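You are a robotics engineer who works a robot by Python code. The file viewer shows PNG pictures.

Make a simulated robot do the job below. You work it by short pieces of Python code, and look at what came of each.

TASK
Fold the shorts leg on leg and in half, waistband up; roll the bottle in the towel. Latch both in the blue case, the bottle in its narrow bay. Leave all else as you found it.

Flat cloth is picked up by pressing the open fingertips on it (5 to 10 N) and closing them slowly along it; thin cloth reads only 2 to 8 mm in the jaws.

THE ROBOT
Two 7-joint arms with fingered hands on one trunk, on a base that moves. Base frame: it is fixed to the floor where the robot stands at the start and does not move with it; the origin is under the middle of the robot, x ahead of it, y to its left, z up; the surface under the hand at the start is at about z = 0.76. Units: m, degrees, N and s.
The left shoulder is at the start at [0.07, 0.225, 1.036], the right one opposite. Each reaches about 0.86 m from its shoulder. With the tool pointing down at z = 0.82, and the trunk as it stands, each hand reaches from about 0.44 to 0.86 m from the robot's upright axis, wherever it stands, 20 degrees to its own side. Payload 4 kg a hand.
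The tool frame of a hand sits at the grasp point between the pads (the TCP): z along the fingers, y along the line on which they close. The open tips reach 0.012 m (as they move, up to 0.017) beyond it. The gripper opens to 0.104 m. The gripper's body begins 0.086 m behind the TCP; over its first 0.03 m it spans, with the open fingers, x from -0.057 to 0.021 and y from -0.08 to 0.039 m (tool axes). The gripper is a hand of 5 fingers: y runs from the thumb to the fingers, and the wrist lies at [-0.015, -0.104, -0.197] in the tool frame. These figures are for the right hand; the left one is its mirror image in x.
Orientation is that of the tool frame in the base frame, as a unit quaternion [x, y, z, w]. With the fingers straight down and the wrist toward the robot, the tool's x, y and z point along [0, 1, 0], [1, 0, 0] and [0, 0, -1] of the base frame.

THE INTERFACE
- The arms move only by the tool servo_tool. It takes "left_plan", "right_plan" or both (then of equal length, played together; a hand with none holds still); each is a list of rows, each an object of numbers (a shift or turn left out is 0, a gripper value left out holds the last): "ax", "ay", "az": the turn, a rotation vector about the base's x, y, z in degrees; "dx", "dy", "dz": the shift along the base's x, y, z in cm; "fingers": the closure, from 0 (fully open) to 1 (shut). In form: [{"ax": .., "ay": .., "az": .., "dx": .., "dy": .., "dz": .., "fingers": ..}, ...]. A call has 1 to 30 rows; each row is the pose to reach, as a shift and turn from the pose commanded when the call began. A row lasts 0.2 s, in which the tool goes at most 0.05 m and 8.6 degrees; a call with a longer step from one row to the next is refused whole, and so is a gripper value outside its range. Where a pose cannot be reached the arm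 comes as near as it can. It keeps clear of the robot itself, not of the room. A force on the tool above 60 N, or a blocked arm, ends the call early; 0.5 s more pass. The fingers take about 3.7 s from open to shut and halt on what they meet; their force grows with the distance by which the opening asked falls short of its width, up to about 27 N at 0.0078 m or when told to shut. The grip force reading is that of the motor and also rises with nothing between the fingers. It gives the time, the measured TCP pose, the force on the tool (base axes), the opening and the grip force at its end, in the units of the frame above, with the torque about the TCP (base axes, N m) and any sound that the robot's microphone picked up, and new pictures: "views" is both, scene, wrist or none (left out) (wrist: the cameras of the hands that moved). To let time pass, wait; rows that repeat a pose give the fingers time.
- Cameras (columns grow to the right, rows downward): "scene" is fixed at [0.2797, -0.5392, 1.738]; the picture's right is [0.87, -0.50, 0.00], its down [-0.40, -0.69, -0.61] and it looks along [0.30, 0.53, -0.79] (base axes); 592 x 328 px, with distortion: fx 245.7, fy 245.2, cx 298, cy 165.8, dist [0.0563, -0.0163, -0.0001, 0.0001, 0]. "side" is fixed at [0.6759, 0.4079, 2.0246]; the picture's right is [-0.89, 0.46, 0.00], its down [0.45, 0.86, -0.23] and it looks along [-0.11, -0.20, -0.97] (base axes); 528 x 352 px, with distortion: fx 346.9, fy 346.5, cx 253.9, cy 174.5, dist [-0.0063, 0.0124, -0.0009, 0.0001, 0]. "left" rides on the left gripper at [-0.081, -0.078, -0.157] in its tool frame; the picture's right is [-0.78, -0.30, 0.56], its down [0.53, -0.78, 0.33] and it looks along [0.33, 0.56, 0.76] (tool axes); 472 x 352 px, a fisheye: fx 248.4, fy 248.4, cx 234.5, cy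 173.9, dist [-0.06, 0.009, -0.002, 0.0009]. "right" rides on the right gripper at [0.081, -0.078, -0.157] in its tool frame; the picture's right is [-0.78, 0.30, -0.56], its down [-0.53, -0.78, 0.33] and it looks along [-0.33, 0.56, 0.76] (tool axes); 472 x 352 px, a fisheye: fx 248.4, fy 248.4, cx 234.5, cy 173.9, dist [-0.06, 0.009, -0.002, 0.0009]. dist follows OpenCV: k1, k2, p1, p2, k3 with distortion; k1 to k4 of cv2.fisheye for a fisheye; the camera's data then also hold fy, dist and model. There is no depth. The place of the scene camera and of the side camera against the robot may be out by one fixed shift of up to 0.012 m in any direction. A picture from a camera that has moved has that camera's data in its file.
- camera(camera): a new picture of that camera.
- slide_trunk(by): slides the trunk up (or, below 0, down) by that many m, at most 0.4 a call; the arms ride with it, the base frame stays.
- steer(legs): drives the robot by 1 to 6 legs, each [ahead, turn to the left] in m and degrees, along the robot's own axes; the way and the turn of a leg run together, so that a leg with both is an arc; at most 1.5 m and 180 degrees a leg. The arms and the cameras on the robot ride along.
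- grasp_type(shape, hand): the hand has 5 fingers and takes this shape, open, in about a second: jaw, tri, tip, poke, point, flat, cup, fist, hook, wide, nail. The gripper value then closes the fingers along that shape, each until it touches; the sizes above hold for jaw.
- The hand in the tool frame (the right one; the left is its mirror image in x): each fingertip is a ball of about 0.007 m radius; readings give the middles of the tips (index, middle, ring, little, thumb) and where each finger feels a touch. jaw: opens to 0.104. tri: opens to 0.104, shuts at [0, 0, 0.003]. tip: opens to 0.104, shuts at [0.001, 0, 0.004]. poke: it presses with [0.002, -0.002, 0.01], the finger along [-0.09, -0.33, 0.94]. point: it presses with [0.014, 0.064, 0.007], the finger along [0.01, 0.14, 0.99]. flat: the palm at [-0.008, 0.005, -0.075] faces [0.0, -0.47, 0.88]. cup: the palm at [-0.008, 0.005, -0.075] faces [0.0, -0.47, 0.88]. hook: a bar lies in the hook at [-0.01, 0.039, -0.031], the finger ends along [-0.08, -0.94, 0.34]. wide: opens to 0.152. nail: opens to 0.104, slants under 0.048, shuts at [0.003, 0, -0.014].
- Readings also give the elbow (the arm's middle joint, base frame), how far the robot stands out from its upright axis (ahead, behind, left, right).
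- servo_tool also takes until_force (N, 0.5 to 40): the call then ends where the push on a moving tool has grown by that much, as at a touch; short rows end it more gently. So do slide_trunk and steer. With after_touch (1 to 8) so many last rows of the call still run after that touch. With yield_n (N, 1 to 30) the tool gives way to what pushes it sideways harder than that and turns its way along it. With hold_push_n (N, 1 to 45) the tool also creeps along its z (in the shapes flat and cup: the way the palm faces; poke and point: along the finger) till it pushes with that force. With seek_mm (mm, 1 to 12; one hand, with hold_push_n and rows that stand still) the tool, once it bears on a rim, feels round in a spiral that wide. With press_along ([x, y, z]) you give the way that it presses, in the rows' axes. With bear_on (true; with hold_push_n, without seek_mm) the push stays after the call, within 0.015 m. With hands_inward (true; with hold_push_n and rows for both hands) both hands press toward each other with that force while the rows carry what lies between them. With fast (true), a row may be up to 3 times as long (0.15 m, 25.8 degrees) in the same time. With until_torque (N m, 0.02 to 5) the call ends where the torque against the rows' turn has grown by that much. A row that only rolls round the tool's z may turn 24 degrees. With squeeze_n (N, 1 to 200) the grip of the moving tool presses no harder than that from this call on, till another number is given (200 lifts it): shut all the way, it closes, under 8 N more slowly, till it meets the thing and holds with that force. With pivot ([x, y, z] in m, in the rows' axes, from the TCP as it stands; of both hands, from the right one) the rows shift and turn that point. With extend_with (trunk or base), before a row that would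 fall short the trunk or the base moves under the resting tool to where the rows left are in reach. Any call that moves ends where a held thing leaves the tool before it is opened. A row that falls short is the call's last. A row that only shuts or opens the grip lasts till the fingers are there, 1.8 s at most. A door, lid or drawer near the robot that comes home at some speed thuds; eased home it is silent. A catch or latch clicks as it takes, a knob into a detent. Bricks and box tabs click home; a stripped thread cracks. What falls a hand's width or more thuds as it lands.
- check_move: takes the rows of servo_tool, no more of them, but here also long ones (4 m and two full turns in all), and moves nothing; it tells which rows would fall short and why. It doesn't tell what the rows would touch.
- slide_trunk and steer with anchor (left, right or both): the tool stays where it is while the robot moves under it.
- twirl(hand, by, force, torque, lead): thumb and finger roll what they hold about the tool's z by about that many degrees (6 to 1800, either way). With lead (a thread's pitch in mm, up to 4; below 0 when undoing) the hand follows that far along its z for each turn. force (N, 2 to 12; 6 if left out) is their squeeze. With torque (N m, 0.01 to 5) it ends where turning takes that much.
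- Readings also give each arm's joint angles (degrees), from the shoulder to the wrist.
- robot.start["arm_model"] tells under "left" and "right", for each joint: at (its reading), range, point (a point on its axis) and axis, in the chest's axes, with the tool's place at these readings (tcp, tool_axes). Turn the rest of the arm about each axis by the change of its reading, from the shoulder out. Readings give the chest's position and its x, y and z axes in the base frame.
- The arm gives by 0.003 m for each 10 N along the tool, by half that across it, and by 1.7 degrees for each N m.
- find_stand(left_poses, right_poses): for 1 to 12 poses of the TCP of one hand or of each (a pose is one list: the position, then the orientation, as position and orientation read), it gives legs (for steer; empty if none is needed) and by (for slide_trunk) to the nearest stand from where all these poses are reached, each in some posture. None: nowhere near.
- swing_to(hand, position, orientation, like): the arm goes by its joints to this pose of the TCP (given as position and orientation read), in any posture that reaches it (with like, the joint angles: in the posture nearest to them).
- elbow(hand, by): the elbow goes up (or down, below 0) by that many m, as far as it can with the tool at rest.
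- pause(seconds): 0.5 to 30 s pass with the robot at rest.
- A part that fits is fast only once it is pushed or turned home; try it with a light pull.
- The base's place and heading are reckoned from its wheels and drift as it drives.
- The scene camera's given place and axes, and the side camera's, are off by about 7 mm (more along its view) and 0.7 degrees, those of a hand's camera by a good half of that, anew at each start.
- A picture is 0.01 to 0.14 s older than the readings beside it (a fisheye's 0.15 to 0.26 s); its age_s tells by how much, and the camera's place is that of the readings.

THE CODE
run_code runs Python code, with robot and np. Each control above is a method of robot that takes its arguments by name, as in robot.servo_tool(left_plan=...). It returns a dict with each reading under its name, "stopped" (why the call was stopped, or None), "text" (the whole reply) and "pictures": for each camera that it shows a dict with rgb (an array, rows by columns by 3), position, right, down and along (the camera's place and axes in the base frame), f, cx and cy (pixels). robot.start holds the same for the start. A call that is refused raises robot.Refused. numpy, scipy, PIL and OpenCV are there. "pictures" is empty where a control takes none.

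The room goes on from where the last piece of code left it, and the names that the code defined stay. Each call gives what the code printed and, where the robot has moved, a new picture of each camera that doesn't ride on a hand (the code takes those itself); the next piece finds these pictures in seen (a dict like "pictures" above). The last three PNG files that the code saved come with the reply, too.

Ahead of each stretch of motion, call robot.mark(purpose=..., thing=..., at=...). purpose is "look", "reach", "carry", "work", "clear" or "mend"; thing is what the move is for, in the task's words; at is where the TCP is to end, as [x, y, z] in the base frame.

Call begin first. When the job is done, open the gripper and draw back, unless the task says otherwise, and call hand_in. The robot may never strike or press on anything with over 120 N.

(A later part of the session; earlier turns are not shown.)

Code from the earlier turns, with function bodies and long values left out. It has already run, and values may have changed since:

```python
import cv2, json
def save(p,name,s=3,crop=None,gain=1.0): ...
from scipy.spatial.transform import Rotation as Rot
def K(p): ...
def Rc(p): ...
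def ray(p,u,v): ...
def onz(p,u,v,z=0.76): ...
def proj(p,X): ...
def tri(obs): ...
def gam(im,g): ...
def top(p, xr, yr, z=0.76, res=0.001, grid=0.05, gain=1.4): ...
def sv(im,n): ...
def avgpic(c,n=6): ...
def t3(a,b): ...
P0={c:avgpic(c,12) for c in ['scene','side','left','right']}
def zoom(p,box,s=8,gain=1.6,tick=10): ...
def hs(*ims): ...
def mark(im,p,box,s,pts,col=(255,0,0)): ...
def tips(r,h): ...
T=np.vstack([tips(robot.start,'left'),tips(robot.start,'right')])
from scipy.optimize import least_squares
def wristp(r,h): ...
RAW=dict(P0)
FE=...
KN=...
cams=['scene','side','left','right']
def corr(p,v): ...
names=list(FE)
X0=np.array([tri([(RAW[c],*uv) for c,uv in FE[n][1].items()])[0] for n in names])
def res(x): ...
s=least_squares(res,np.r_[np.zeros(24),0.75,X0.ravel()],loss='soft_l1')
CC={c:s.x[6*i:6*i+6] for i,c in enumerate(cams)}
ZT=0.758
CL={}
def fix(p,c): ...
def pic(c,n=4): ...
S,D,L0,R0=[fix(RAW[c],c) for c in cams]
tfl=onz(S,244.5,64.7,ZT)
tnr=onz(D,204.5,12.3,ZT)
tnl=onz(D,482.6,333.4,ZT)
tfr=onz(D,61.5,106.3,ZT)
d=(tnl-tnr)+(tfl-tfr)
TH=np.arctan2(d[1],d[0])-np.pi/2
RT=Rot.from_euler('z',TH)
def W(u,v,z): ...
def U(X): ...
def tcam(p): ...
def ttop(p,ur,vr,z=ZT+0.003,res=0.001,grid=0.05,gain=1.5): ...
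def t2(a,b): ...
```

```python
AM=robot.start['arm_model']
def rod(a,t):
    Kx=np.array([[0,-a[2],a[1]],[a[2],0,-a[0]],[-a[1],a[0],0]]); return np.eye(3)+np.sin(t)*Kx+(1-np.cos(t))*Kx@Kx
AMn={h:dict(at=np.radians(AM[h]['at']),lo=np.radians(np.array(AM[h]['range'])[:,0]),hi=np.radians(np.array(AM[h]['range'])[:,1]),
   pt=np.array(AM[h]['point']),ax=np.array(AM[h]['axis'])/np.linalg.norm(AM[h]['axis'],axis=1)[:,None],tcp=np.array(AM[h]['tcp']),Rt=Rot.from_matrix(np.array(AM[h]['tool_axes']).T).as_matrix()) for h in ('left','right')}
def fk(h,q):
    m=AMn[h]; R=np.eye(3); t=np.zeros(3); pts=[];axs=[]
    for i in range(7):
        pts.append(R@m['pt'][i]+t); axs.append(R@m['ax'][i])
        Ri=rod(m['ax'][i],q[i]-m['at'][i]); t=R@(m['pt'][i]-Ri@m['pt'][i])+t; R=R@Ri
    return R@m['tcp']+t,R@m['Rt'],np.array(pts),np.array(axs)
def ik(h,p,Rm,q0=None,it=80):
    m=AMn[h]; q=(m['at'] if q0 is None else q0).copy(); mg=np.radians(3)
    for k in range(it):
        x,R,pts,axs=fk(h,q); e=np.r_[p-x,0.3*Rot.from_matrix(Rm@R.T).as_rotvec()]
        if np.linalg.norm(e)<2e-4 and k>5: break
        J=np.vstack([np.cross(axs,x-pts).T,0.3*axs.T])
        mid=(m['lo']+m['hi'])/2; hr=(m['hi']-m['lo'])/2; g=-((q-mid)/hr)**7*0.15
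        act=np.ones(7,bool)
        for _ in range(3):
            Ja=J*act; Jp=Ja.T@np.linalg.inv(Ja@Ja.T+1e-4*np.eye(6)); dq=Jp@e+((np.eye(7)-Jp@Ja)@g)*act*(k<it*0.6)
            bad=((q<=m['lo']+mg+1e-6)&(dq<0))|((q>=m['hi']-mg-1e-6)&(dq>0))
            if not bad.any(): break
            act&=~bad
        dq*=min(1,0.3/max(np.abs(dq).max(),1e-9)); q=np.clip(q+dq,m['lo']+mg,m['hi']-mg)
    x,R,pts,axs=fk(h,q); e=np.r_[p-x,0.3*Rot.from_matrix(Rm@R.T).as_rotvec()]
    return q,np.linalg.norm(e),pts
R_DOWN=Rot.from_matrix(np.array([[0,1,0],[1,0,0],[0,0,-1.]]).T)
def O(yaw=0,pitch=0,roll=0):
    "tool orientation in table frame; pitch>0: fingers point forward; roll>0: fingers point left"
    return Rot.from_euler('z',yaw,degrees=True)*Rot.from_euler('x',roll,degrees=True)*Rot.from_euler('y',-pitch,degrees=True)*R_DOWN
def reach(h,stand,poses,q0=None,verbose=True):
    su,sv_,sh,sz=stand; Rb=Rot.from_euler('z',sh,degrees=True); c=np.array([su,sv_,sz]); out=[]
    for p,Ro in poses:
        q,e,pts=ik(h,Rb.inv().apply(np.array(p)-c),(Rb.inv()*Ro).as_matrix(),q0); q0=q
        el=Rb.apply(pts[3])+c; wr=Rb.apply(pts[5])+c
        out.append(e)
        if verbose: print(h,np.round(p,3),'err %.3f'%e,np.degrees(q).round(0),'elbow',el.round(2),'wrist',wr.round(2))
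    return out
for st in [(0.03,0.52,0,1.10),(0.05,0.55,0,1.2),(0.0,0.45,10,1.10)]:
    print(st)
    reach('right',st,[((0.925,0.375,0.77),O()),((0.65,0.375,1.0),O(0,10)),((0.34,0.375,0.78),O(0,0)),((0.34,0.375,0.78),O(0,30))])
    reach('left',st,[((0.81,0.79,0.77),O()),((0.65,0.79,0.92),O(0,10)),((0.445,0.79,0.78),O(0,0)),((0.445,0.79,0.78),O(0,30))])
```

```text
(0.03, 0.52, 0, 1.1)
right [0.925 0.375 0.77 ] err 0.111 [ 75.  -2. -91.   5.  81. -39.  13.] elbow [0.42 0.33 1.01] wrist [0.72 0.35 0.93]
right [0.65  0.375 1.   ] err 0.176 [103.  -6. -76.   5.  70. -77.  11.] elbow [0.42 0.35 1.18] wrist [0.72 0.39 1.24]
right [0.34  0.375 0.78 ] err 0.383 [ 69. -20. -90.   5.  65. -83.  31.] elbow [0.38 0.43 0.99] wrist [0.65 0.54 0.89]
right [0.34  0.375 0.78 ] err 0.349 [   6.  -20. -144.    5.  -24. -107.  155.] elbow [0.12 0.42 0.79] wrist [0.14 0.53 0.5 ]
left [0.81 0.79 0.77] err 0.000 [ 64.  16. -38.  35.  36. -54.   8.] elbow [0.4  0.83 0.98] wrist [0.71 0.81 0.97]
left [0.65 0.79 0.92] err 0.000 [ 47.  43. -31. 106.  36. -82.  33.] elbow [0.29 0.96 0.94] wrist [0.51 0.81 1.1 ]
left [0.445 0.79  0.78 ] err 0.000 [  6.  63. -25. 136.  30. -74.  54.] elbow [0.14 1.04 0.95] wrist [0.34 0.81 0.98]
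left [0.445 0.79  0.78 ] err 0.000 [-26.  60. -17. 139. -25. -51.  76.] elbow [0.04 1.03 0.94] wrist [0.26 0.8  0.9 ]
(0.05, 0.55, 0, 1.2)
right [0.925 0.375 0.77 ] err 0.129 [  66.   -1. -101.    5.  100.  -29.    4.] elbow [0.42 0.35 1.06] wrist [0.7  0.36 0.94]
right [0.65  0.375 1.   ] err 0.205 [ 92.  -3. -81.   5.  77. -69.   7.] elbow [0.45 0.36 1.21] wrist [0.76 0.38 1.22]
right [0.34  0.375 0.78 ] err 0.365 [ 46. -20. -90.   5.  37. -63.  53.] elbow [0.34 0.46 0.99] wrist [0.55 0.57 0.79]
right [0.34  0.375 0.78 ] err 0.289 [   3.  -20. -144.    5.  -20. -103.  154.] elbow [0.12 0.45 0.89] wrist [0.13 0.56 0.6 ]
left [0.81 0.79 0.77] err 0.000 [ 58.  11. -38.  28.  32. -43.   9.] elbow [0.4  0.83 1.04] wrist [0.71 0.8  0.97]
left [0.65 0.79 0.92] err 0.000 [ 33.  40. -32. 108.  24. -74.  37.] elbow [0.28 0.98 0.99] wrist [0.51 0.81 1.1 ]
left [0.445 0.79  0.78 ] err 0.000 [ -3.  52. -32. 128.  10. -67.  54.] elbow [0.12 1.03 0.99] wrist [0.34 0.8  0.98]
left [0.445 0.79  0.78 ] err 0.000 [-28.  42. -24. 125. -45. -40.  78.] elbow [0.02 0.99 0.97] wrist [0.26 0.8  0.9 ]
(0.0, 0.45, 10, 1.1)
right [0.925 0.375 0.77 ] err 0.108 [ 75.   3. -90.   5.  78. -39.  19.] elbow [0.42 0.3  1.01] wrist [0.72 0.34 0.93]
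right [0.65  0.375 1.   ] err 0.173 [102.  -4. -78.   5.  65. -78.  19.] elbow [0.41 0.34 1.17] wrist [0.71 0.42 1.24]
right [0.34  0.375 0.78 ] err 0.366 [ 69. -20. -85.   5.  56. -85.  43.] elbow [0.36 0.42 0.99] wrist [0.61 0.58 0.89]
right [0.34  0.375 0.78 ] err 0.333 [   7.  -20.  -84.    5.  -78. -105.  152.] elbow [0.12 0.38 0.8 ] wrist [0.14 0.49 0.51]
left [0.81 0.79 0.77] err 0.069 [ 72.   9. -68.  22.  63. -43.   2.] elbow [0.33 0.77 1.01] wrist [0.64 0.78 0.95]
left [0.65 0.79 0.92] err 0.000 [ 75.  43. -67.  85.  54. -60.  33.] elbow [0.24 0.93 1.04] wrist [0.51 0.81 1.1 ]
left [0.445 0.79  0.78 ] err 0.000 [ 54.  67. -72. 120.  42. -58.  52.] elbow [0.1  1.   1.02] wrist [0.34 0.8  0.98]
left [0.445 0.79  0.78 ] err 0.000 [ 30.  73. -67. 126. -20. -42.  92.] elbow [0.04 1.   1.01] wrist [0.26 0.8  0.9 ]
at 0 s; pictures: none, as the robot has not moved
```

```python
for h in AMn: AMn[h]['lo'][3]=np.radians(15)
print('LED',tri([(S,186,224),(D,334,65)]))
b=(60,110,220,328); im=zoom(S,b,4,2.0); b2=(290,0,450,160); im2=zoom(D,b2,5,2.0)
for z,col in [(1.0,(255,0,0)),(0.9,(0,255,0)),(0.8,(0,128,255)),(0.7,(255,0,255))]:
    pts=[(x,y,z) for x in (0.1,0.15) for y in (-0.1,-0.05,0,0.05,0.1)]
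    mark(im,S,b,4,pts,col); mark(im2,D,b2,5,pts,col)
sv(hs(im,im2),'a.png')
def q4(Ro): return list((RT*Ro).as_quat())
def pose7(p,Ro): return list(W(*p))+q4(Ro)
r=robot.find_stand(left_poses=[pose7((0.805,0.775,0.77),O())],right_poses=[pose7((0.915,0.385,0.77),O())]); print(r['text'])
for st in [(0.10,0.60,0,1.0),(0.12,0.60,0,1.036),(0.11,0.55,10,1.0),(0.10,0.5,15,1.0)]:
    print(st)
    reach('right',st,[((0.915,0.385,0.77),O()),((0.915,0.385,0.77),O(0,5))])
    reach('left',st,[((0.805,0.775,0.77),O())])
for st in [(-0.1,0.60,0,1.036),(-0.05,0.6,0,1.1)]:
    print(st)
    reach('right',st,[((0.62,0.385,1.0),O(0,15)),((0.36,0.385,0.78),O(0,0)),((0.36,0.385,0.78),O(0,35))])
    reach('left',st,[((0.62,0.775,0.92),O(0,15)),((0.46,0.775,0.78),O(0,35))])
```

```text
LED (array([ 0.1312, -0.0361,  0.9529]), [0.0012, 0.0012])
legs: [[0.0, 63.4], [0.5031, 0.0], [0.0, -48.4]]
by: 0.0
(0.1, 0.6, 0, 1.0)
right [0.915 0.385 0.77 ] err 0.003 [ 83.   8. -60.  18.  55. -55.   9.] elbow [0.5  0.35 0.97] wrist [0.81 0.37 0.97]
right [0.915 0.385 0.77 ] err 0.000 [ 79.  15. -62.  33.  51. -53.  18.] elbow [0.49 0.31 0.95] wrist [0.79 0.37 0.96]
left [0.805 0.775 0.77 ] err 0.000 [ 62.  23. -45.  75.  34. -80.  32.] elbow [0.45 0.94 0.87] wrist [0.7  0.79 0.97]
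(0.12, 0.6, 0, 1.036)
right [0.915 0.385 0.77 ] err 0.000 [ 76.  15. -62.  33.  51. -56.  18.] elbow [0.51 0.31 0.97] wrist [0.81 0.37 0.97]
right [0.915 0.385 0.77 ] err 0.000 [ 73.  19. -63.  44.  47. -53.  25.] elbow [0.5  0.28 0.95] wrist [0.79 0.37 0.96]
left [0.805 0.775 0.77 ] err 0.000 [ 56.  25. -44.  80.  31. -79.  34.] elbow [0.45 0.95 0.88] wrist [0.7  0.79 0.97]
(0.11, 0.55, 10, 1.0)
right [0.915 0.385 0.77 ] err 0.000 [ 75.  29. -60.  51.  48. -65.  29.] elbow [0.53 0.25 0.93] wrist [0.81 0.37 0.97]
right [0.915 0.385 0.77 ] err 0.000 [ 72.  32. -61.  58.  44. -62.  35.] elbow [0.52 0.23 0.92] wrist [0.79 0.37 0.96]
left [0.805 0.775 0.77 ] err 0.000 [ 66.  14. -48.  65.  36. -75.  25.] elbow [0.42 0.9  0.88] wrist [0.7  0.79 0.97]
(0.1, 0.5, 15, 1.0)
right [0.915 0.385 0.77 ] err 0.000 [ 74.  31. -60.  53.  46. -67.  35.] elbow [0.54 0.22 0.93] wrist [0.81 0.37 0.97]
right [0.915 0.385 0.77 ] err 0.000 [ 72.  34. -61.  60.  42. -64.  40.] elbow [0.53 0.21 0.92] wrist [0.79 0.37 0.96]
left [0.805 0.775 0.77 ] err 0.000 [ 70.   9. -48.  51.  40. -69.  15.] elbow [0.4  0.85 0.9 ] wrist [0.7  0.79 0.97]
(-0.1, 0.6, 0, 1.036)
right [0.62  0.385 1.   ] err 0.000 [ 84.  35. -57.  81.  47. -77.  37.] elbow [0.25 0.2  1.02] wrist [0.47 0.37 1.16]
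right [0.36  0.385 0.78 ] err 0.000 [ 54.  61. -63. 133.  41. -83.  67.] elbow [0.12 0.09 0.94] wrist [0.26 0.37 0.98]
right [0.36  0.385 0.78 ] err 0.006 [ 25.  65. -61. 141. -22. -70.  85.] elbow [0.04 0.08 0.9 ] wrist [0.17 0.37 0.88]
left [0.62  0.775 0.92 ] err 0.000 [ 67.  26. -43.  84.  30. -79.  35.] elbow [0.25 0.96 0.93] wrist [0.47 0.79 1.08]
left [0.46  0.775 0.78 ] err 0.000 [ 26.  44. -47. 125. -13. -66.  65.] elbow [0.09 1.04 0.82] wrist [0.26 0.79 0.88]
(-0.05, 0.6, 0, 1.1)
right [0.62  0.385 1.   ] err 0.000 [ 75.  43. -58.  97.  43. -77.  46.] elbow [0.27 0.16 1.05] wrist [0.47 0.37 1.16]
right [0.36  0.385 0.78 ] err 0.000 [ 43.  65. -68. 138.  26. -78.  74.] elbow [0.13 0.08 0.99] wrist [0.26 0.37 0.98]
right [0.36  0.385 0.78 ] err 0.000 [ 21.  66. -77. 139. -41. -73.  97.] elbow [0.08 0.08 0.96] wrist [0.16 0.37 0.88]
left [0.62  0.775 0.92 ] err 0.000 [ 55.  31. -42.  98.  25. -80.  41.] elbow [0.27 0.98 0.95] wrist [0.47 0.79 1.08]
left [0.46  0.775 0.78 ] err 0.000 [ 11.  44. -47. 126. -27. -62.  71.] elbow [0.08 1.04 0.86] wrist [0.26 0.79 0.88]
at 0 s; pictures: scene, side, a.png
```

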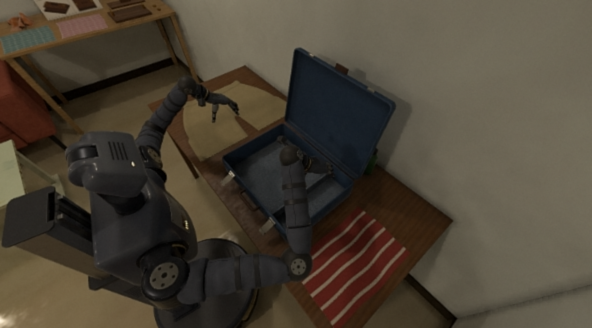

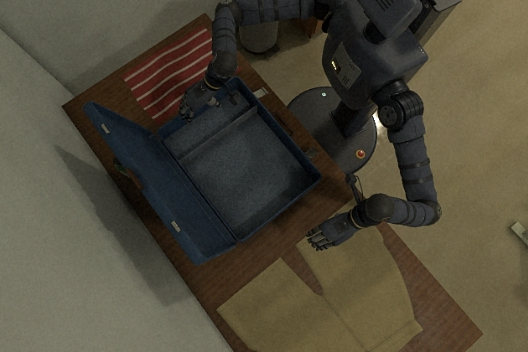

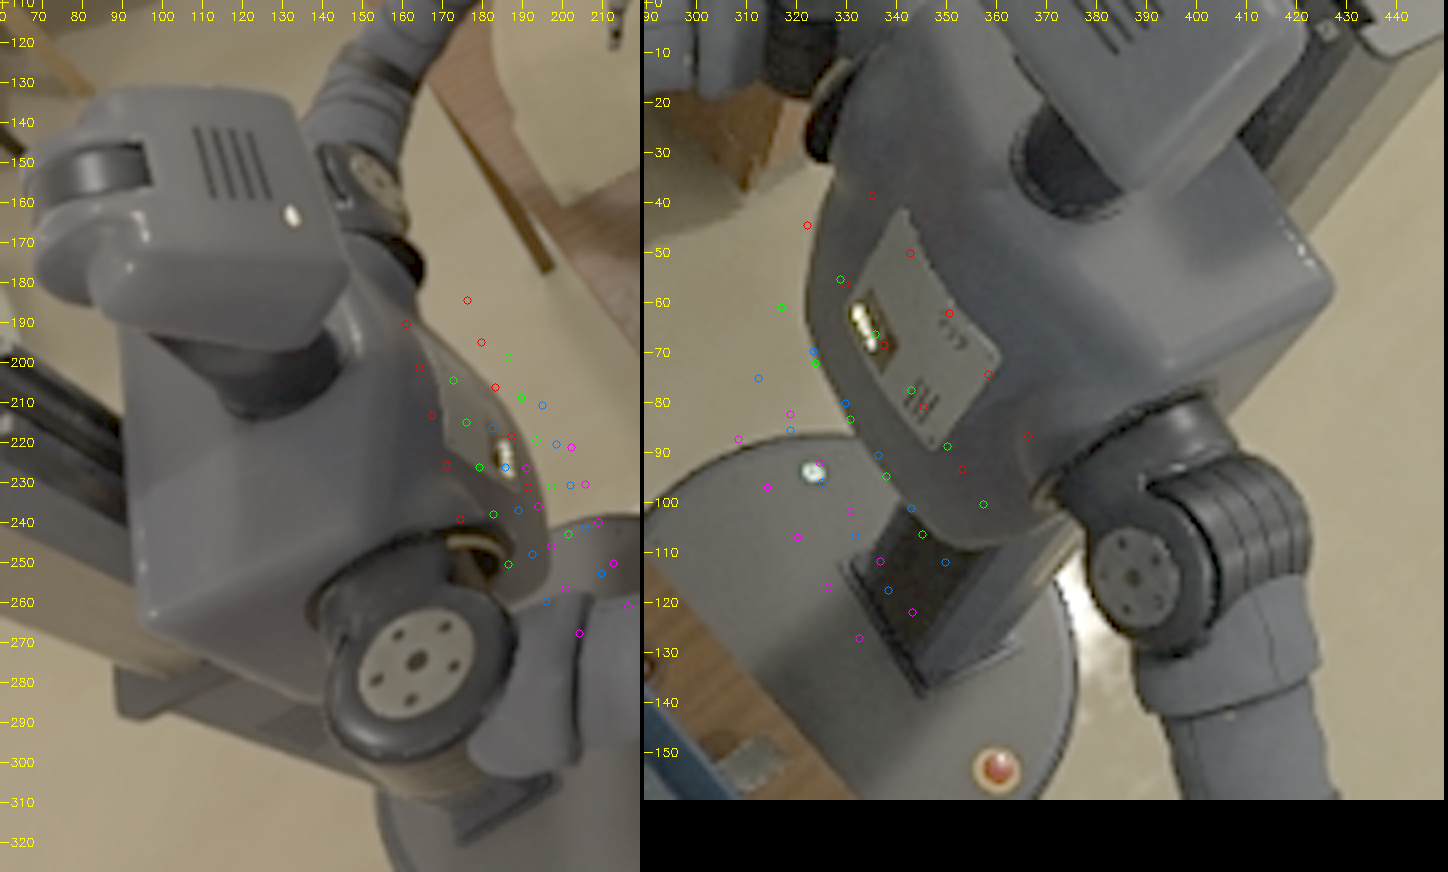

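```python
from scipy.interpolate import PchipInterpolator, CubicSpline
# G: told (odometry) frame -> true table frame
G={'R':RT.inv(),'t':np.zeros(3)}
def toT(X): return G['R'].apply(np.array(X,float))+G['t']
def toB(X): return G['R'].inv().apply(np.array(X,float)-G['t'])
ST={'r':robot.start}; FING={'left':0.0,'right':0.0}
def upd(r):
    if 'left_position' in r: ST['r']=r
    return r
def cur(h):
    r=ST['r']; return toT(r[h+'_position']),G['R']*Rot.from_quat(r[h+'_orientation'])
def stand():
    r=ST['r']; x,y,hd=r['robot x, y, heading']; p=toT([x,y,0])
    return (p[0],p[1],hd+np.degrees(G['R'].as_rotvec()[2]),r['chest position'][2])
def ypr(Ro):
    a=(Ro*R_DOWN.inv()).as_euler('ZXY',degrees=True); return np.array([a[0],-a[2],a[1]]).round(1)
def rep(r=None,hands=('left','right')):
    r=r or ST['r']; print('t',r.get('clock'),'stopped:',r.get('stopped'),'stand',np.round(stand(),3),[ (k,r[k]) for k in r if 'sound' in k or 'touch' in k or 'heard' in k])
    for h in hands:
        p,Ro=cur(h); print(' ',h,p.round(4),'ypr',ypr(Ro),'F',G['R'].apply(r[h+'_wrist_force']).round(1),'w',r[h+'_width'],'grip',r[h+'_gripper_force'],'elbow',toT(r[h+'_elbow']).round(2),'q',np.round(r[h+'_joint angles']).astype(int).tolist())
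def curve(h,wps,N=400,ts=None):
    p0,R0=cur(h); Ps=[p0]+[np.array(w[0],float) for w in wps]; Rs=[R0]
    for w in wps: Rs.append(w[1] if len(w)>1 and w[1] is not None else Rs[-1])
    Fs=[FING[h]]
    for w in wps: Fs.append(w[2] if len(w)>2 and w[2] is not None else Fs[-1])
    Ps=np.array(Ps)
    seg=[max(np.linalg.norm(Ps[i+1]-Ps[i])/0.045,np.degrees((Rs[i+1]*Rs[i].inv()).magnitude())/7.5,abs(Fs[i+1]-Fs[i])*16,0.05) for i in range(len(wps))]
    return Ps,Rs,np.array(Fs),np.array(seg)
def build(plans,speed=1.0,ease=True,n=None):
    cs={h:curve(h,w) for h,w in plans.items()}
    same=len({len(c[3]) for c in cs.values()})==1
    if same:
        sg=np.max([c[3] for c in cs.values()],0); kn={h:np.r_[0,np.cumsum(sg)]/sg.sum() for h in cs}; tot=sg.sum()
    else:
        kn={h:np.r_[0,np.cumsum(c[3])]/c[3].sum() for h,c in cs.items()}; tot=max(c[3].sum() for c in cs.values())
    n=n or max(1,int(np.ceil(tot/speed+(1 if ease and tot/speed>2 else 0))))
    while True:
        w=np.ones(n)
        if ease and n>=4: w[0]=w[-1]=0.5
        s_=np.cumsum(w)/w.sum(); out={}; ok=True
        for h,(Ps,Rs,Fs,sg) in cs.items():
            p=PchipInterpolator(kn[h],Ps)(s_); f=np.interp(s_,kn[h],Fs)
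            mid=Rs[len(Rs)//2]; rv=np.array([(R*mid.inv()).as_rotvec() for R in Rs]); R=Rot.from_rotvec(PchipInterpolator(kn[h],rv)(s_))*mid
            pp=np.vstack([Ps[0],p]); RR=Rot.concatenate([Rs[0],R])
            if np.linalg.norm(np.diff(pp,axis=0),axis=1).max()>0.049 or np.degrees((RR[1:]*RR[:-1].inv()).magnitude()).max()>8.4: ok=False
            out[h]=(p,R,f)
        if ok: return out
        n+=1
def rows(h,p,R,f,p0=None,R0=None):
    if p0 is None: p0,R0=cur(h)
    Gi=G['R'].inv(); o=[]
    for i in range(len(p)):
        d=Gi.apply(p[i]-p0)*100; a=np.degrees(Gi.apply((R[i]*R0.inv()).as_rotvec()))
        o.append(dict(dx=float(d[0]),dy=float(d[1]),dz=float(d[2]),ax=float(a[0]),ay=float(a[1]),az=float(a[2]),fingers=float(np.clip(f[i],0,1))))
    return o
def go(left=None,right=None,speed=1.0,n=None,ease=True,check=False,quiet=False,**kw):
    plans={h:w for h,w in (('left',left),('right',right)) if w}
    b=build(plans,speed,ease,n); N=len(next(iter(b.values()))[0])
    if check:
        idx=np.unique(np.linspace(0,N-1,min(N,30)).round().astype(int))
        r=robot.check_move(**{h+'_plan':rows(h,v[0][idx],v[1][idx],v[2][idx]) for h,v in b.items()}); print(N,'rows:',r['text']); return b
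    k=int(np.ceil(N/30)); edges=np.linspace(0,N,k+1).round().astype(int)
    for a,e in zip(edges[:-1],edges[1:]):
        r=upd(robot.servo_tool(**{h+'_plan':rows(h,v[0][a:e],v[1][a:e],v[2][a:e]) for h,v in b.items()},**kw))
        for h,v in b.items(): FING[h]=float(v[2][e-1])
        if r['stopped']: break
    if not quiet: rep(r,list(plans)); extra(r)
    return r
KNOWN=('clock','left_','right_','trunk travel','robot x','stands out','chest ','at ')
def extra(r):
    for l in r['text'].split('\n'):
        if l.strip() and not l.startswith(KNOWN): print('   >>',l)
def mk(purpose,thing,at): robot.mark(purpose=purpose,thing=thing,at=[float(x) for x in toB(at)])
print('green table corner',U(onz(S,12,140,0.74)),U(onz(S,24,195,0.74)))
st=(0.11,0.52,13,1.08)
reach('right',st,[((0.915,0.385,0.77),O()),((0.78,0.385,0.95),O(0,10))])
reach('left',st,[((0.805,0.775,0.77),O()),((0.75,0.775,0.88),O(0,10))])
st=(0.11-0.2*0.974,0.52-0.2*0.225,13,1.08)
reach('right',st,[((0.585,0.385,0.99),O(0,10)),((0.36,0.385,0.78),O(0,0)),((0.36,0.385,0.78),O(0,35)),((0.30,0.385,0.80),O(0,35))])
reach('left',st,[((0.6,0.775,0.9),O(0,10)),((0.46,0.775,0.78),O(0,35))]);
```

```text
green table corner [-0.36589507  1.12735516  0.74      ] [-0.37075566  0.68409738  0.74      ]
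right [0.915 0.385 0.77 ] err 0.000 [ 68.  30. -62.  51.  45. -58.  35.] elbow [0.53 0.23 0.98] wrist [0.81 0.37 0.97]
right [0.78  0.385 0.95 ] err 0.000 [ 72.  52. -57. 105.  43. -85.  56.] elbow [0.49 0.12 1.02] wrist [0.64 0.37 1.13]
left [0.805 0.775 0.77 ] err 0.000 [ 61.  11. -47.  56.  34. -64.  19.] elbow [0.4  0.87 0.93] wrist [0.7  0.79 0.97]
left [0.75  0.775 0.88 ] err 0.000 [ 58.  23. -44.  88.  32. -76.  30.] elbow [0.37 0.93 0.93] wrist [0.61 0.79 1.06]
right [0.585 0.385 0.99 ] err 0.000 [ 79.  44. -59. 102.  44. -91.  58.] elbow [0.32 0.11 1.04] wrist [0.45 0.37 1.17]
right [0.36  0.385 0.78 ] err 0.000 [ 52.  54. -74. 139.  27. -97.  89.] elbow [0.26 0.06 0.96] wrist [0.26 0.37 0.98]
right [0.36  0.385 0.78 ] err 0.000 [  39.   51.  -93.  140.  -34. -103.   96.] elbow [0.23 0.07 0.91] wrist [0.16 0.37 0.88]
right [0.3   0.385 0.8  ] err 0.032 [-18.  29. -47. 141. -64. -76.  66.] elbow [-0.01  0.11  0.79] wrist [0.1  0.39 0.87]
left [0.6   0.775 0.9  ] err 0.000 [ 64.  21. -43.  74.  37. -70.  20.] elbow [0.19 0.88 0.96] wrist [0.46 0.79 1.08]
left [0.46  0.775 0.78 ] err 0.000 [ 19.  39. -36. 112.  -1. -41.  47.] elbow [-0.01  0.93  0.84] wrist [0.26 0.79 0.88]
at 0 s; pictures: none, as the robot has not moved
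```

```python
def legs_to(u,v,hd,back=False):
    su,sv_,sh,_=stand(); b=np.degrees(np.arctan2(v-sv_,u-su)); d=np.hypot(u-su,v-sv_)
    wrap=lambda a:(a+180)%360-180
    if back: b=wrap(b+180); d=-d
    return [[0.0,float(wrap(b-sh))],[float(d),0.0],[0.0,float(wrap(hd-b))]]
mk('reach','shorts',(0.805,0.775,0.8))
r=upd(robot.slide_trunk(by=0.045))
lg=legs_to(0.105,0.52,13); print(lg)
r=upd(robot.steer(legs=lg)); rep(r); extra(r)
```

```text
[[0.0, 88.97511716865029], [0.5301006966938241, 0.0], [0.0, -65.54034125312798]]
t 11.0 stopped: None stand [ 0.098  0.516 12.565  1.081] []
  left [0.4278 1.0324 0.9878] ypr [12.6  0.   0.2] F [ 1.1 -1.8  1.7] w 0.1037 grip 0.0 elbow [0.1  1.06 0.97] q [16, 67, 22, 120, 71, -100, 19]
  right [0.709  0.5677 1.0007] ypr [12.6 -0.   0. ] F [-1.1 -1.4  1.3] w 0.1037 grip 0.0 elbow [0.54 0.26 1.05] q [83, 24, -59, 94, 50, -100, 56]
at 11 s; pictures: scene, side
```

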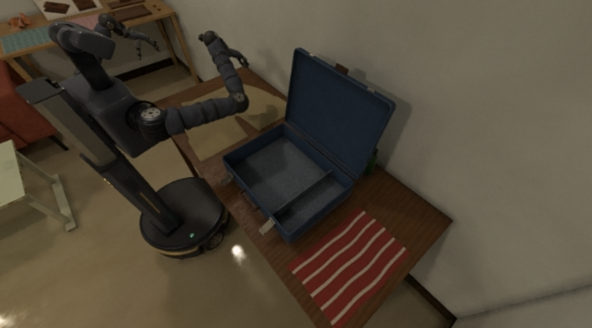

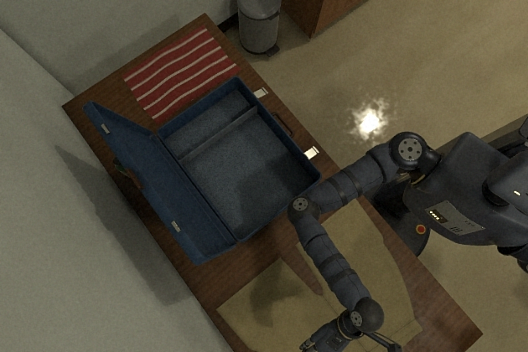

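```python
def tpic(c,n=4):
    "picture with its camera in the true table frame"
    p=pic(c,n); q=dict(p)
    if c in('scene','side'): return tcam(p)
    q['position']=toT(p['position'])
    for k in('right','down','along'): q[k]=G['R'].apply(p[k])
    return q
Z0=ZT+0.003
L,R_=tpic('left'),tpic('right'); S1,D1=tpic('scene',8),tpic('side',8)
sv(hs(zoom(L,(0,0,472,352),2,1.4,50),zoom(R_,(0,0,472,352),2,1.4,50)),'a.png')
sv(hs(top(L,(0.25,1.05),(0.25,1.05),Z0),top(R_,(0.25,1.05),(0.0,0.9),Z0)),'b.png')
def robpts():
    r=ST['r']; return [toT(wristp(r,h)) for h in('left','right')]+[toT(x) for h in('left','right') for x in tips(r,h)]
b=(70,0,290,160); b2=(270,180,440,352)
sv(hs(mark(zoom(S1,b,5),S1,b,5,robpts()),mark(zoom(D1,b2,5),D1,b2,5,robpts())),'c.png')
```

```text
at 11 s; pictures: a.png, b.png, c.png
```

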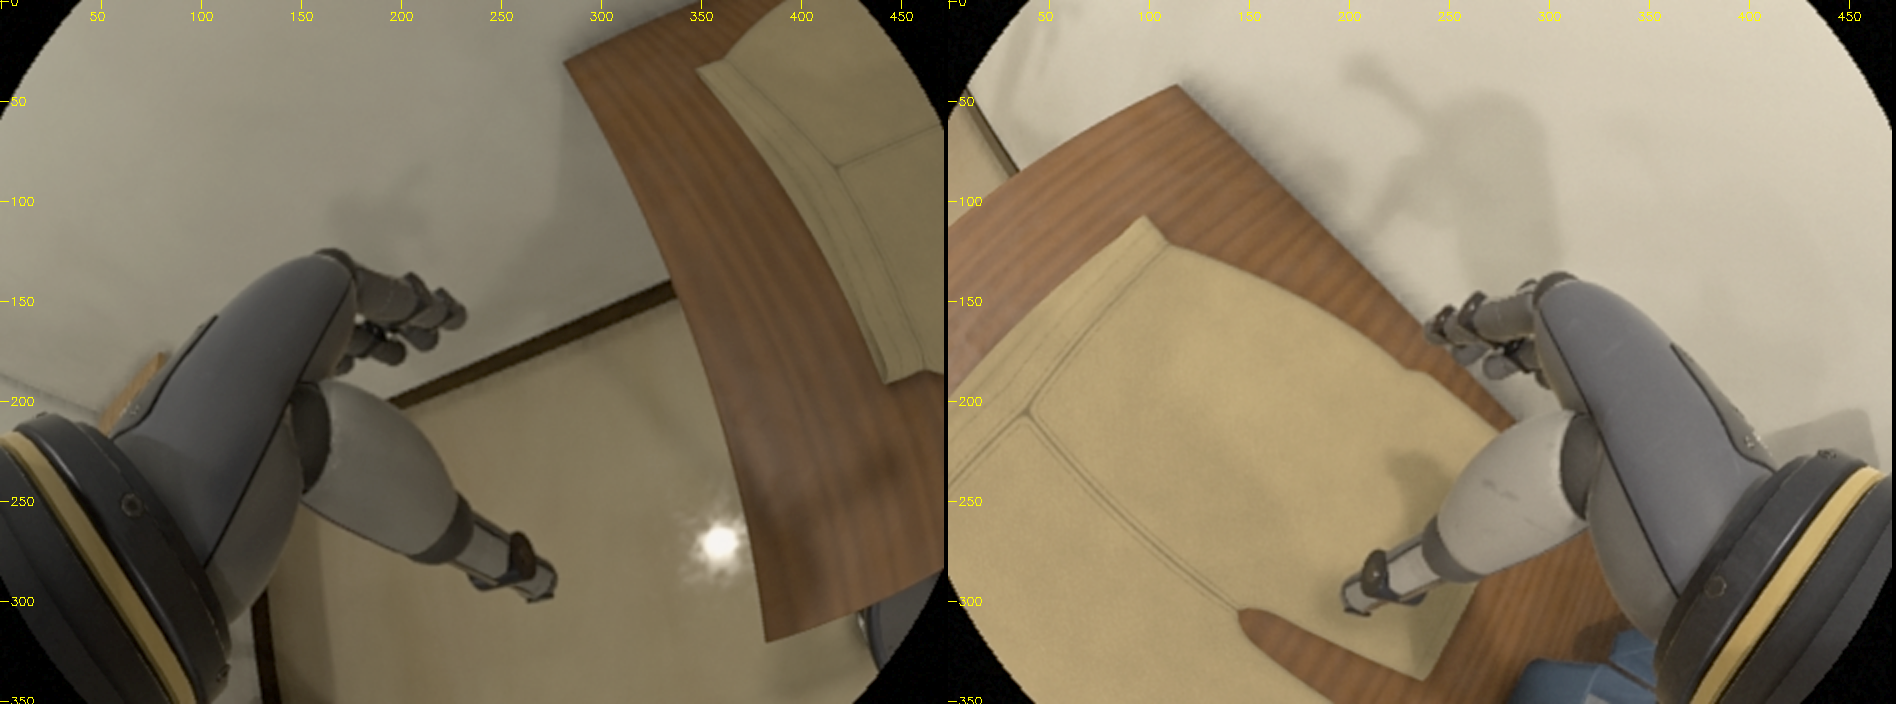

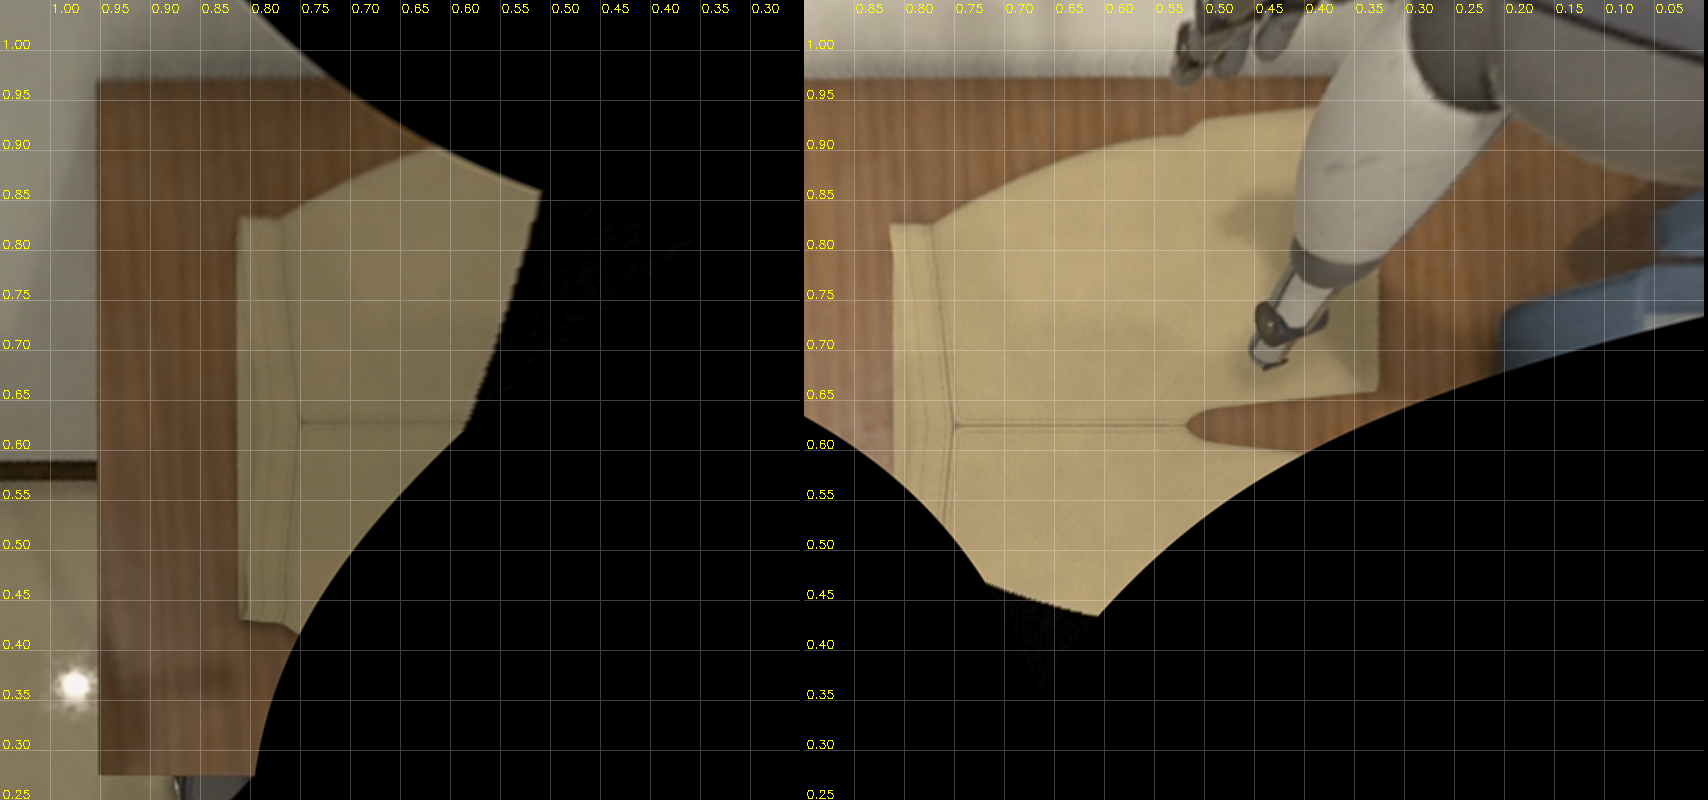

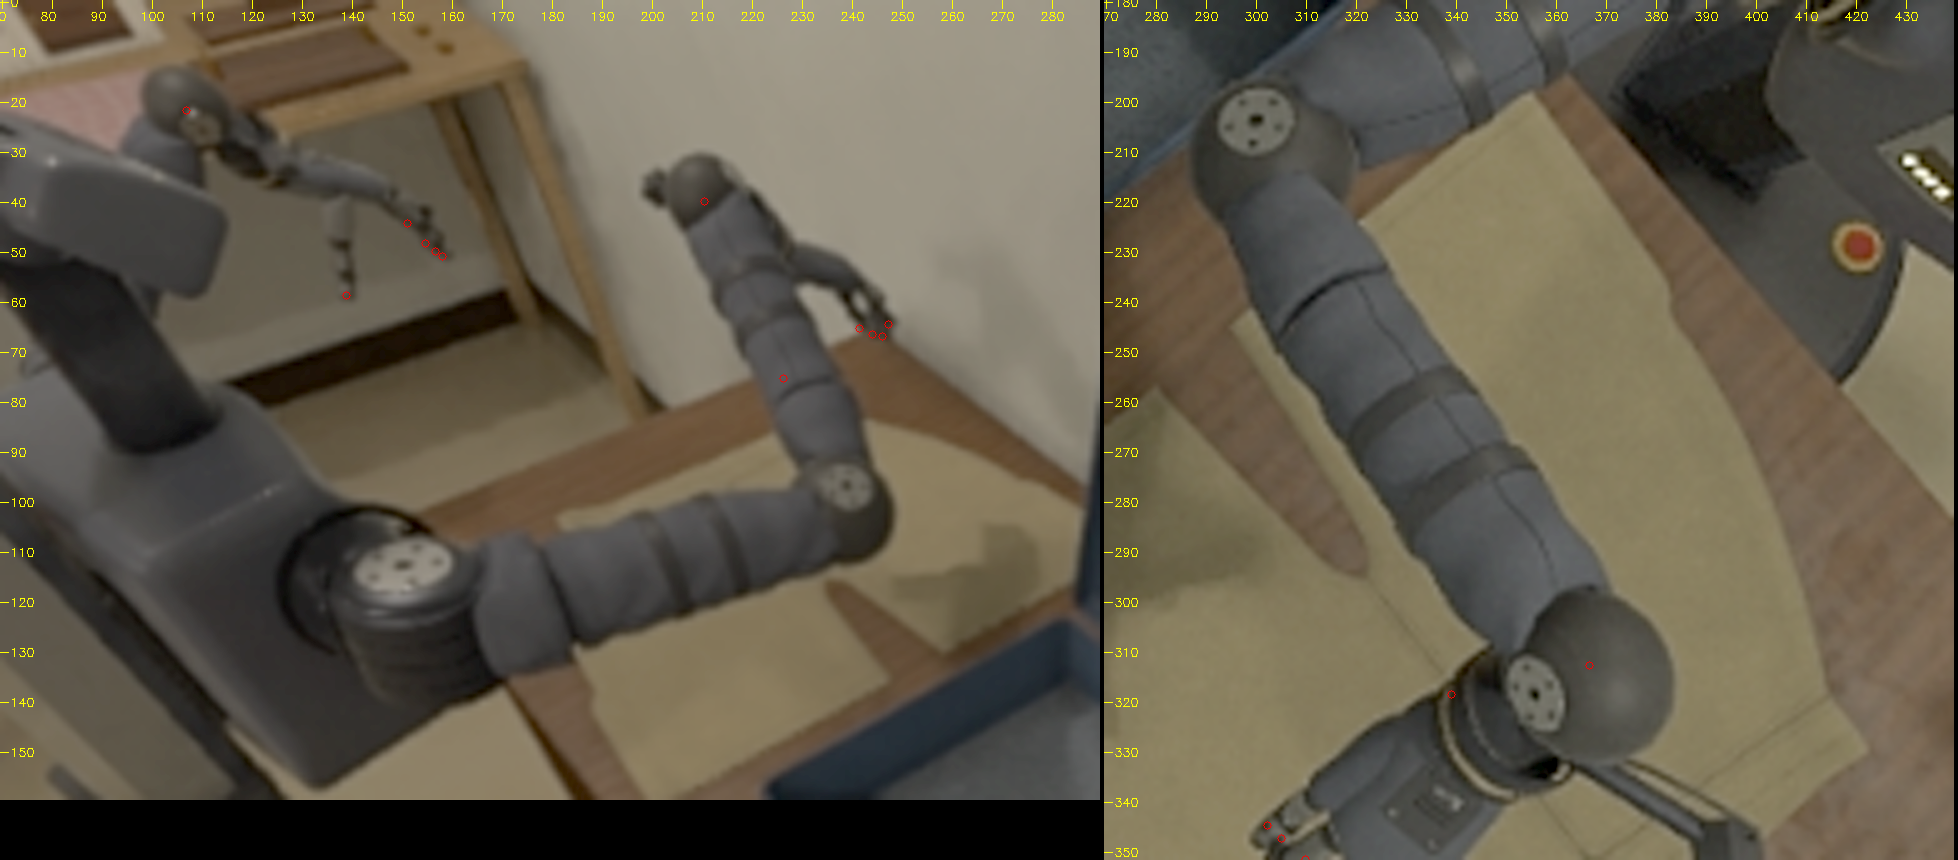

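```python
def register(obs,apply=True):
    A=np.array([onz(p,u,v,X[2])[:2] for p,(u,v),X in obs]); B=np.array([X[:2] for p,uv,X in obs])
    a,b=A-A.mean(0),B-B.mean(0); th=np.arctan2((a[:,0]*b[:,1]-a[:,1]*b[:,0]).sum(),(a*b).sum()+0.02)
    Rz=Rot.from_euler('z',th); t=np.r_[B.mean(0),0]-Rz.apply(np.r_[A.mean(0),0])
    print('turn %.2f'%np.degrees(th),'shift at mean',(B.mean(0)-A.mean(0)).round(4),'res',(Rz.apply(np.c_[A,np.zeros(len(A))])[:,:2]+t[:2]-B).round(4).tolist())
    if apply: G['R']=Rz*G['R']; G['t']=Rz.apply(G['t'])+t
Dt,St=tcam(D),tcam(S)
register([(L,(281.5,31),(0.976,0.956,ZT)),(L,(382.5,321),(0.2785,0.956,ZT)),(R_,(114.5,41.5),(0.976,0.956,ZT)),(R_,(145.5,305.5),onz(Dt,321.7,295,Z0)),(R_,(237.5,340.5),(0.660,0.3346,Z0)),(L,(443,191),onz(Dt,422.7,329.5,Z0))])
gR=np.array([0.906,0.378]); gL=np.array([0.790,0.781])
pl=dict(left=[((0.66,0.85,0.90),O(4),0.35),((*gL,0.795),O(),0.55)],right=[((0.85,0.43,0.88),O(4),0.4),((*gR,0.795),O(),0.55)])
go(**pl,check=True);
```

```text
turn -0.16 shift at mean [0.0022 0.0071] res [[-0.0019, 0.0033], [-0.0009, 0.0039], [0.0015, -0.0012], [-0.0014, -0.0], [-0.0002, -0.0007], [0.003, -0.0054]]
12 rows: every row is in reach
left fingertips at the last pose, as now bent (base frame): [[0.69, 0.911, 0.792], [0.687, 0.928, 0.791], [0.685, 0.944, 0.795], [0.679, 0.959, 0.814], [0.574, 0.895, 0.793]]
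right fingertips at the last pose, as now bent (base frame): [[0.877, 0.549, 0.792], [0.881, 0.532, 0.791], [0.884, 0.515, 0.795], [0.885, 0.5, 0.814], [0.763, 0.521, 0.793]]
at 11 s; pictures: scene, side
```

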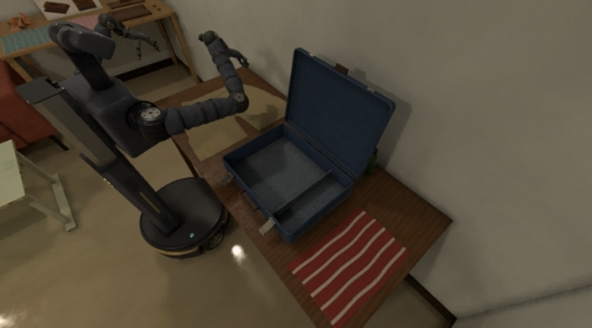

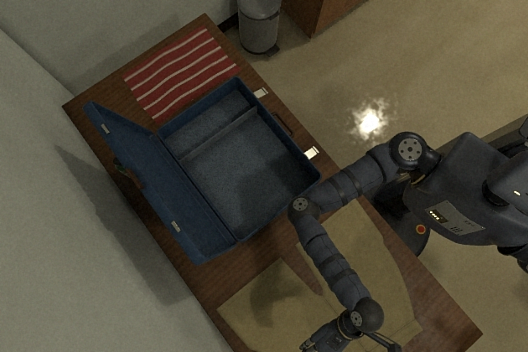

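```python
mk('reach','shorts',(*gR,0.795))
r=go(**pl,speed=0.85)
print(r['left_fingertips'],r['right_fingertips'])
def wrists(n=3,name='a.png'):
    global L,R_
    L,R_=tpic('left',n),tpic('right',n)
    sv(hs(zoom(L,(0,0,472,352),2,1.3,50),zoom(R_,(0,0,472,352),2,1.3,50)),name)
wrists()
def tipmarks(im,ur,vr,res,h):
    for x in tips(ST['r'],h):
        x=toT(x); cv2.circle(im,(int((vr[1]-x[1])/res),int((ur[1]-x[0])/res)),int(0.007/res),(255,0,0),1)
    return im
a=tipmarks(top(L,(0.68,0.92),(0.64,0.88),Z0,0.0004,0.02),(0.68,0.92),(0.64,0.88),0.0004,'left')
b=tipmarks(top(R_,(0.78,1.02),(0.28,0.52),Z0,0.0004,0.02),(0.78,1.02),(0.28,0.52),0.0004,'right')
sv(hs(a,b),'b.png')
```

```text
t 14.2 stopped: None stand [ 0.099  0.525 12.404  1.081] []
  left [0.7897 0.7803 0.7956] ypr [ 0.1 -0.1 -0.1] F [-0.9  1.4 -0.8] w 0.0466 grip 0.0 elbow [0.39 0.88 0.93] q [60, 13, -45, 61, 34, -69, 19]
  right [0.9057 0.378  0.7945] ypr [ 0.2 -0.  -0.3] F [-0.4 -1.1  1.6] w 0.0456 grip 0.1 elbow [0.52 0.23 0.98] q [68, 31, -60, 53, 45, -62, 34]
   >> left joints allow a turn about the tool's z of: [50.0, -70.0]
   >> right joints allow a turn about the tool's z of: [50.0, -50.0]
[[-0.0062, 0.03, 0.0037], [0.0114, 0.0313, 0.0036], [0.0272, 0.0308, 0.0001], [0.0426, 0.033, -0.0123], [0.0004, -0.0301, 0.0029]] [[0.0061, 0.0304, 0.0038], [-0.0099, 0.0301, 0.0041], [-0.0271, 0.0319, -0.0007], [-0.0421, 0.0329, -0.0119], [-0.0002, -0.0297, 0.0033]]
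at 14 s; pictures: scene, side, a.png, b.png
```

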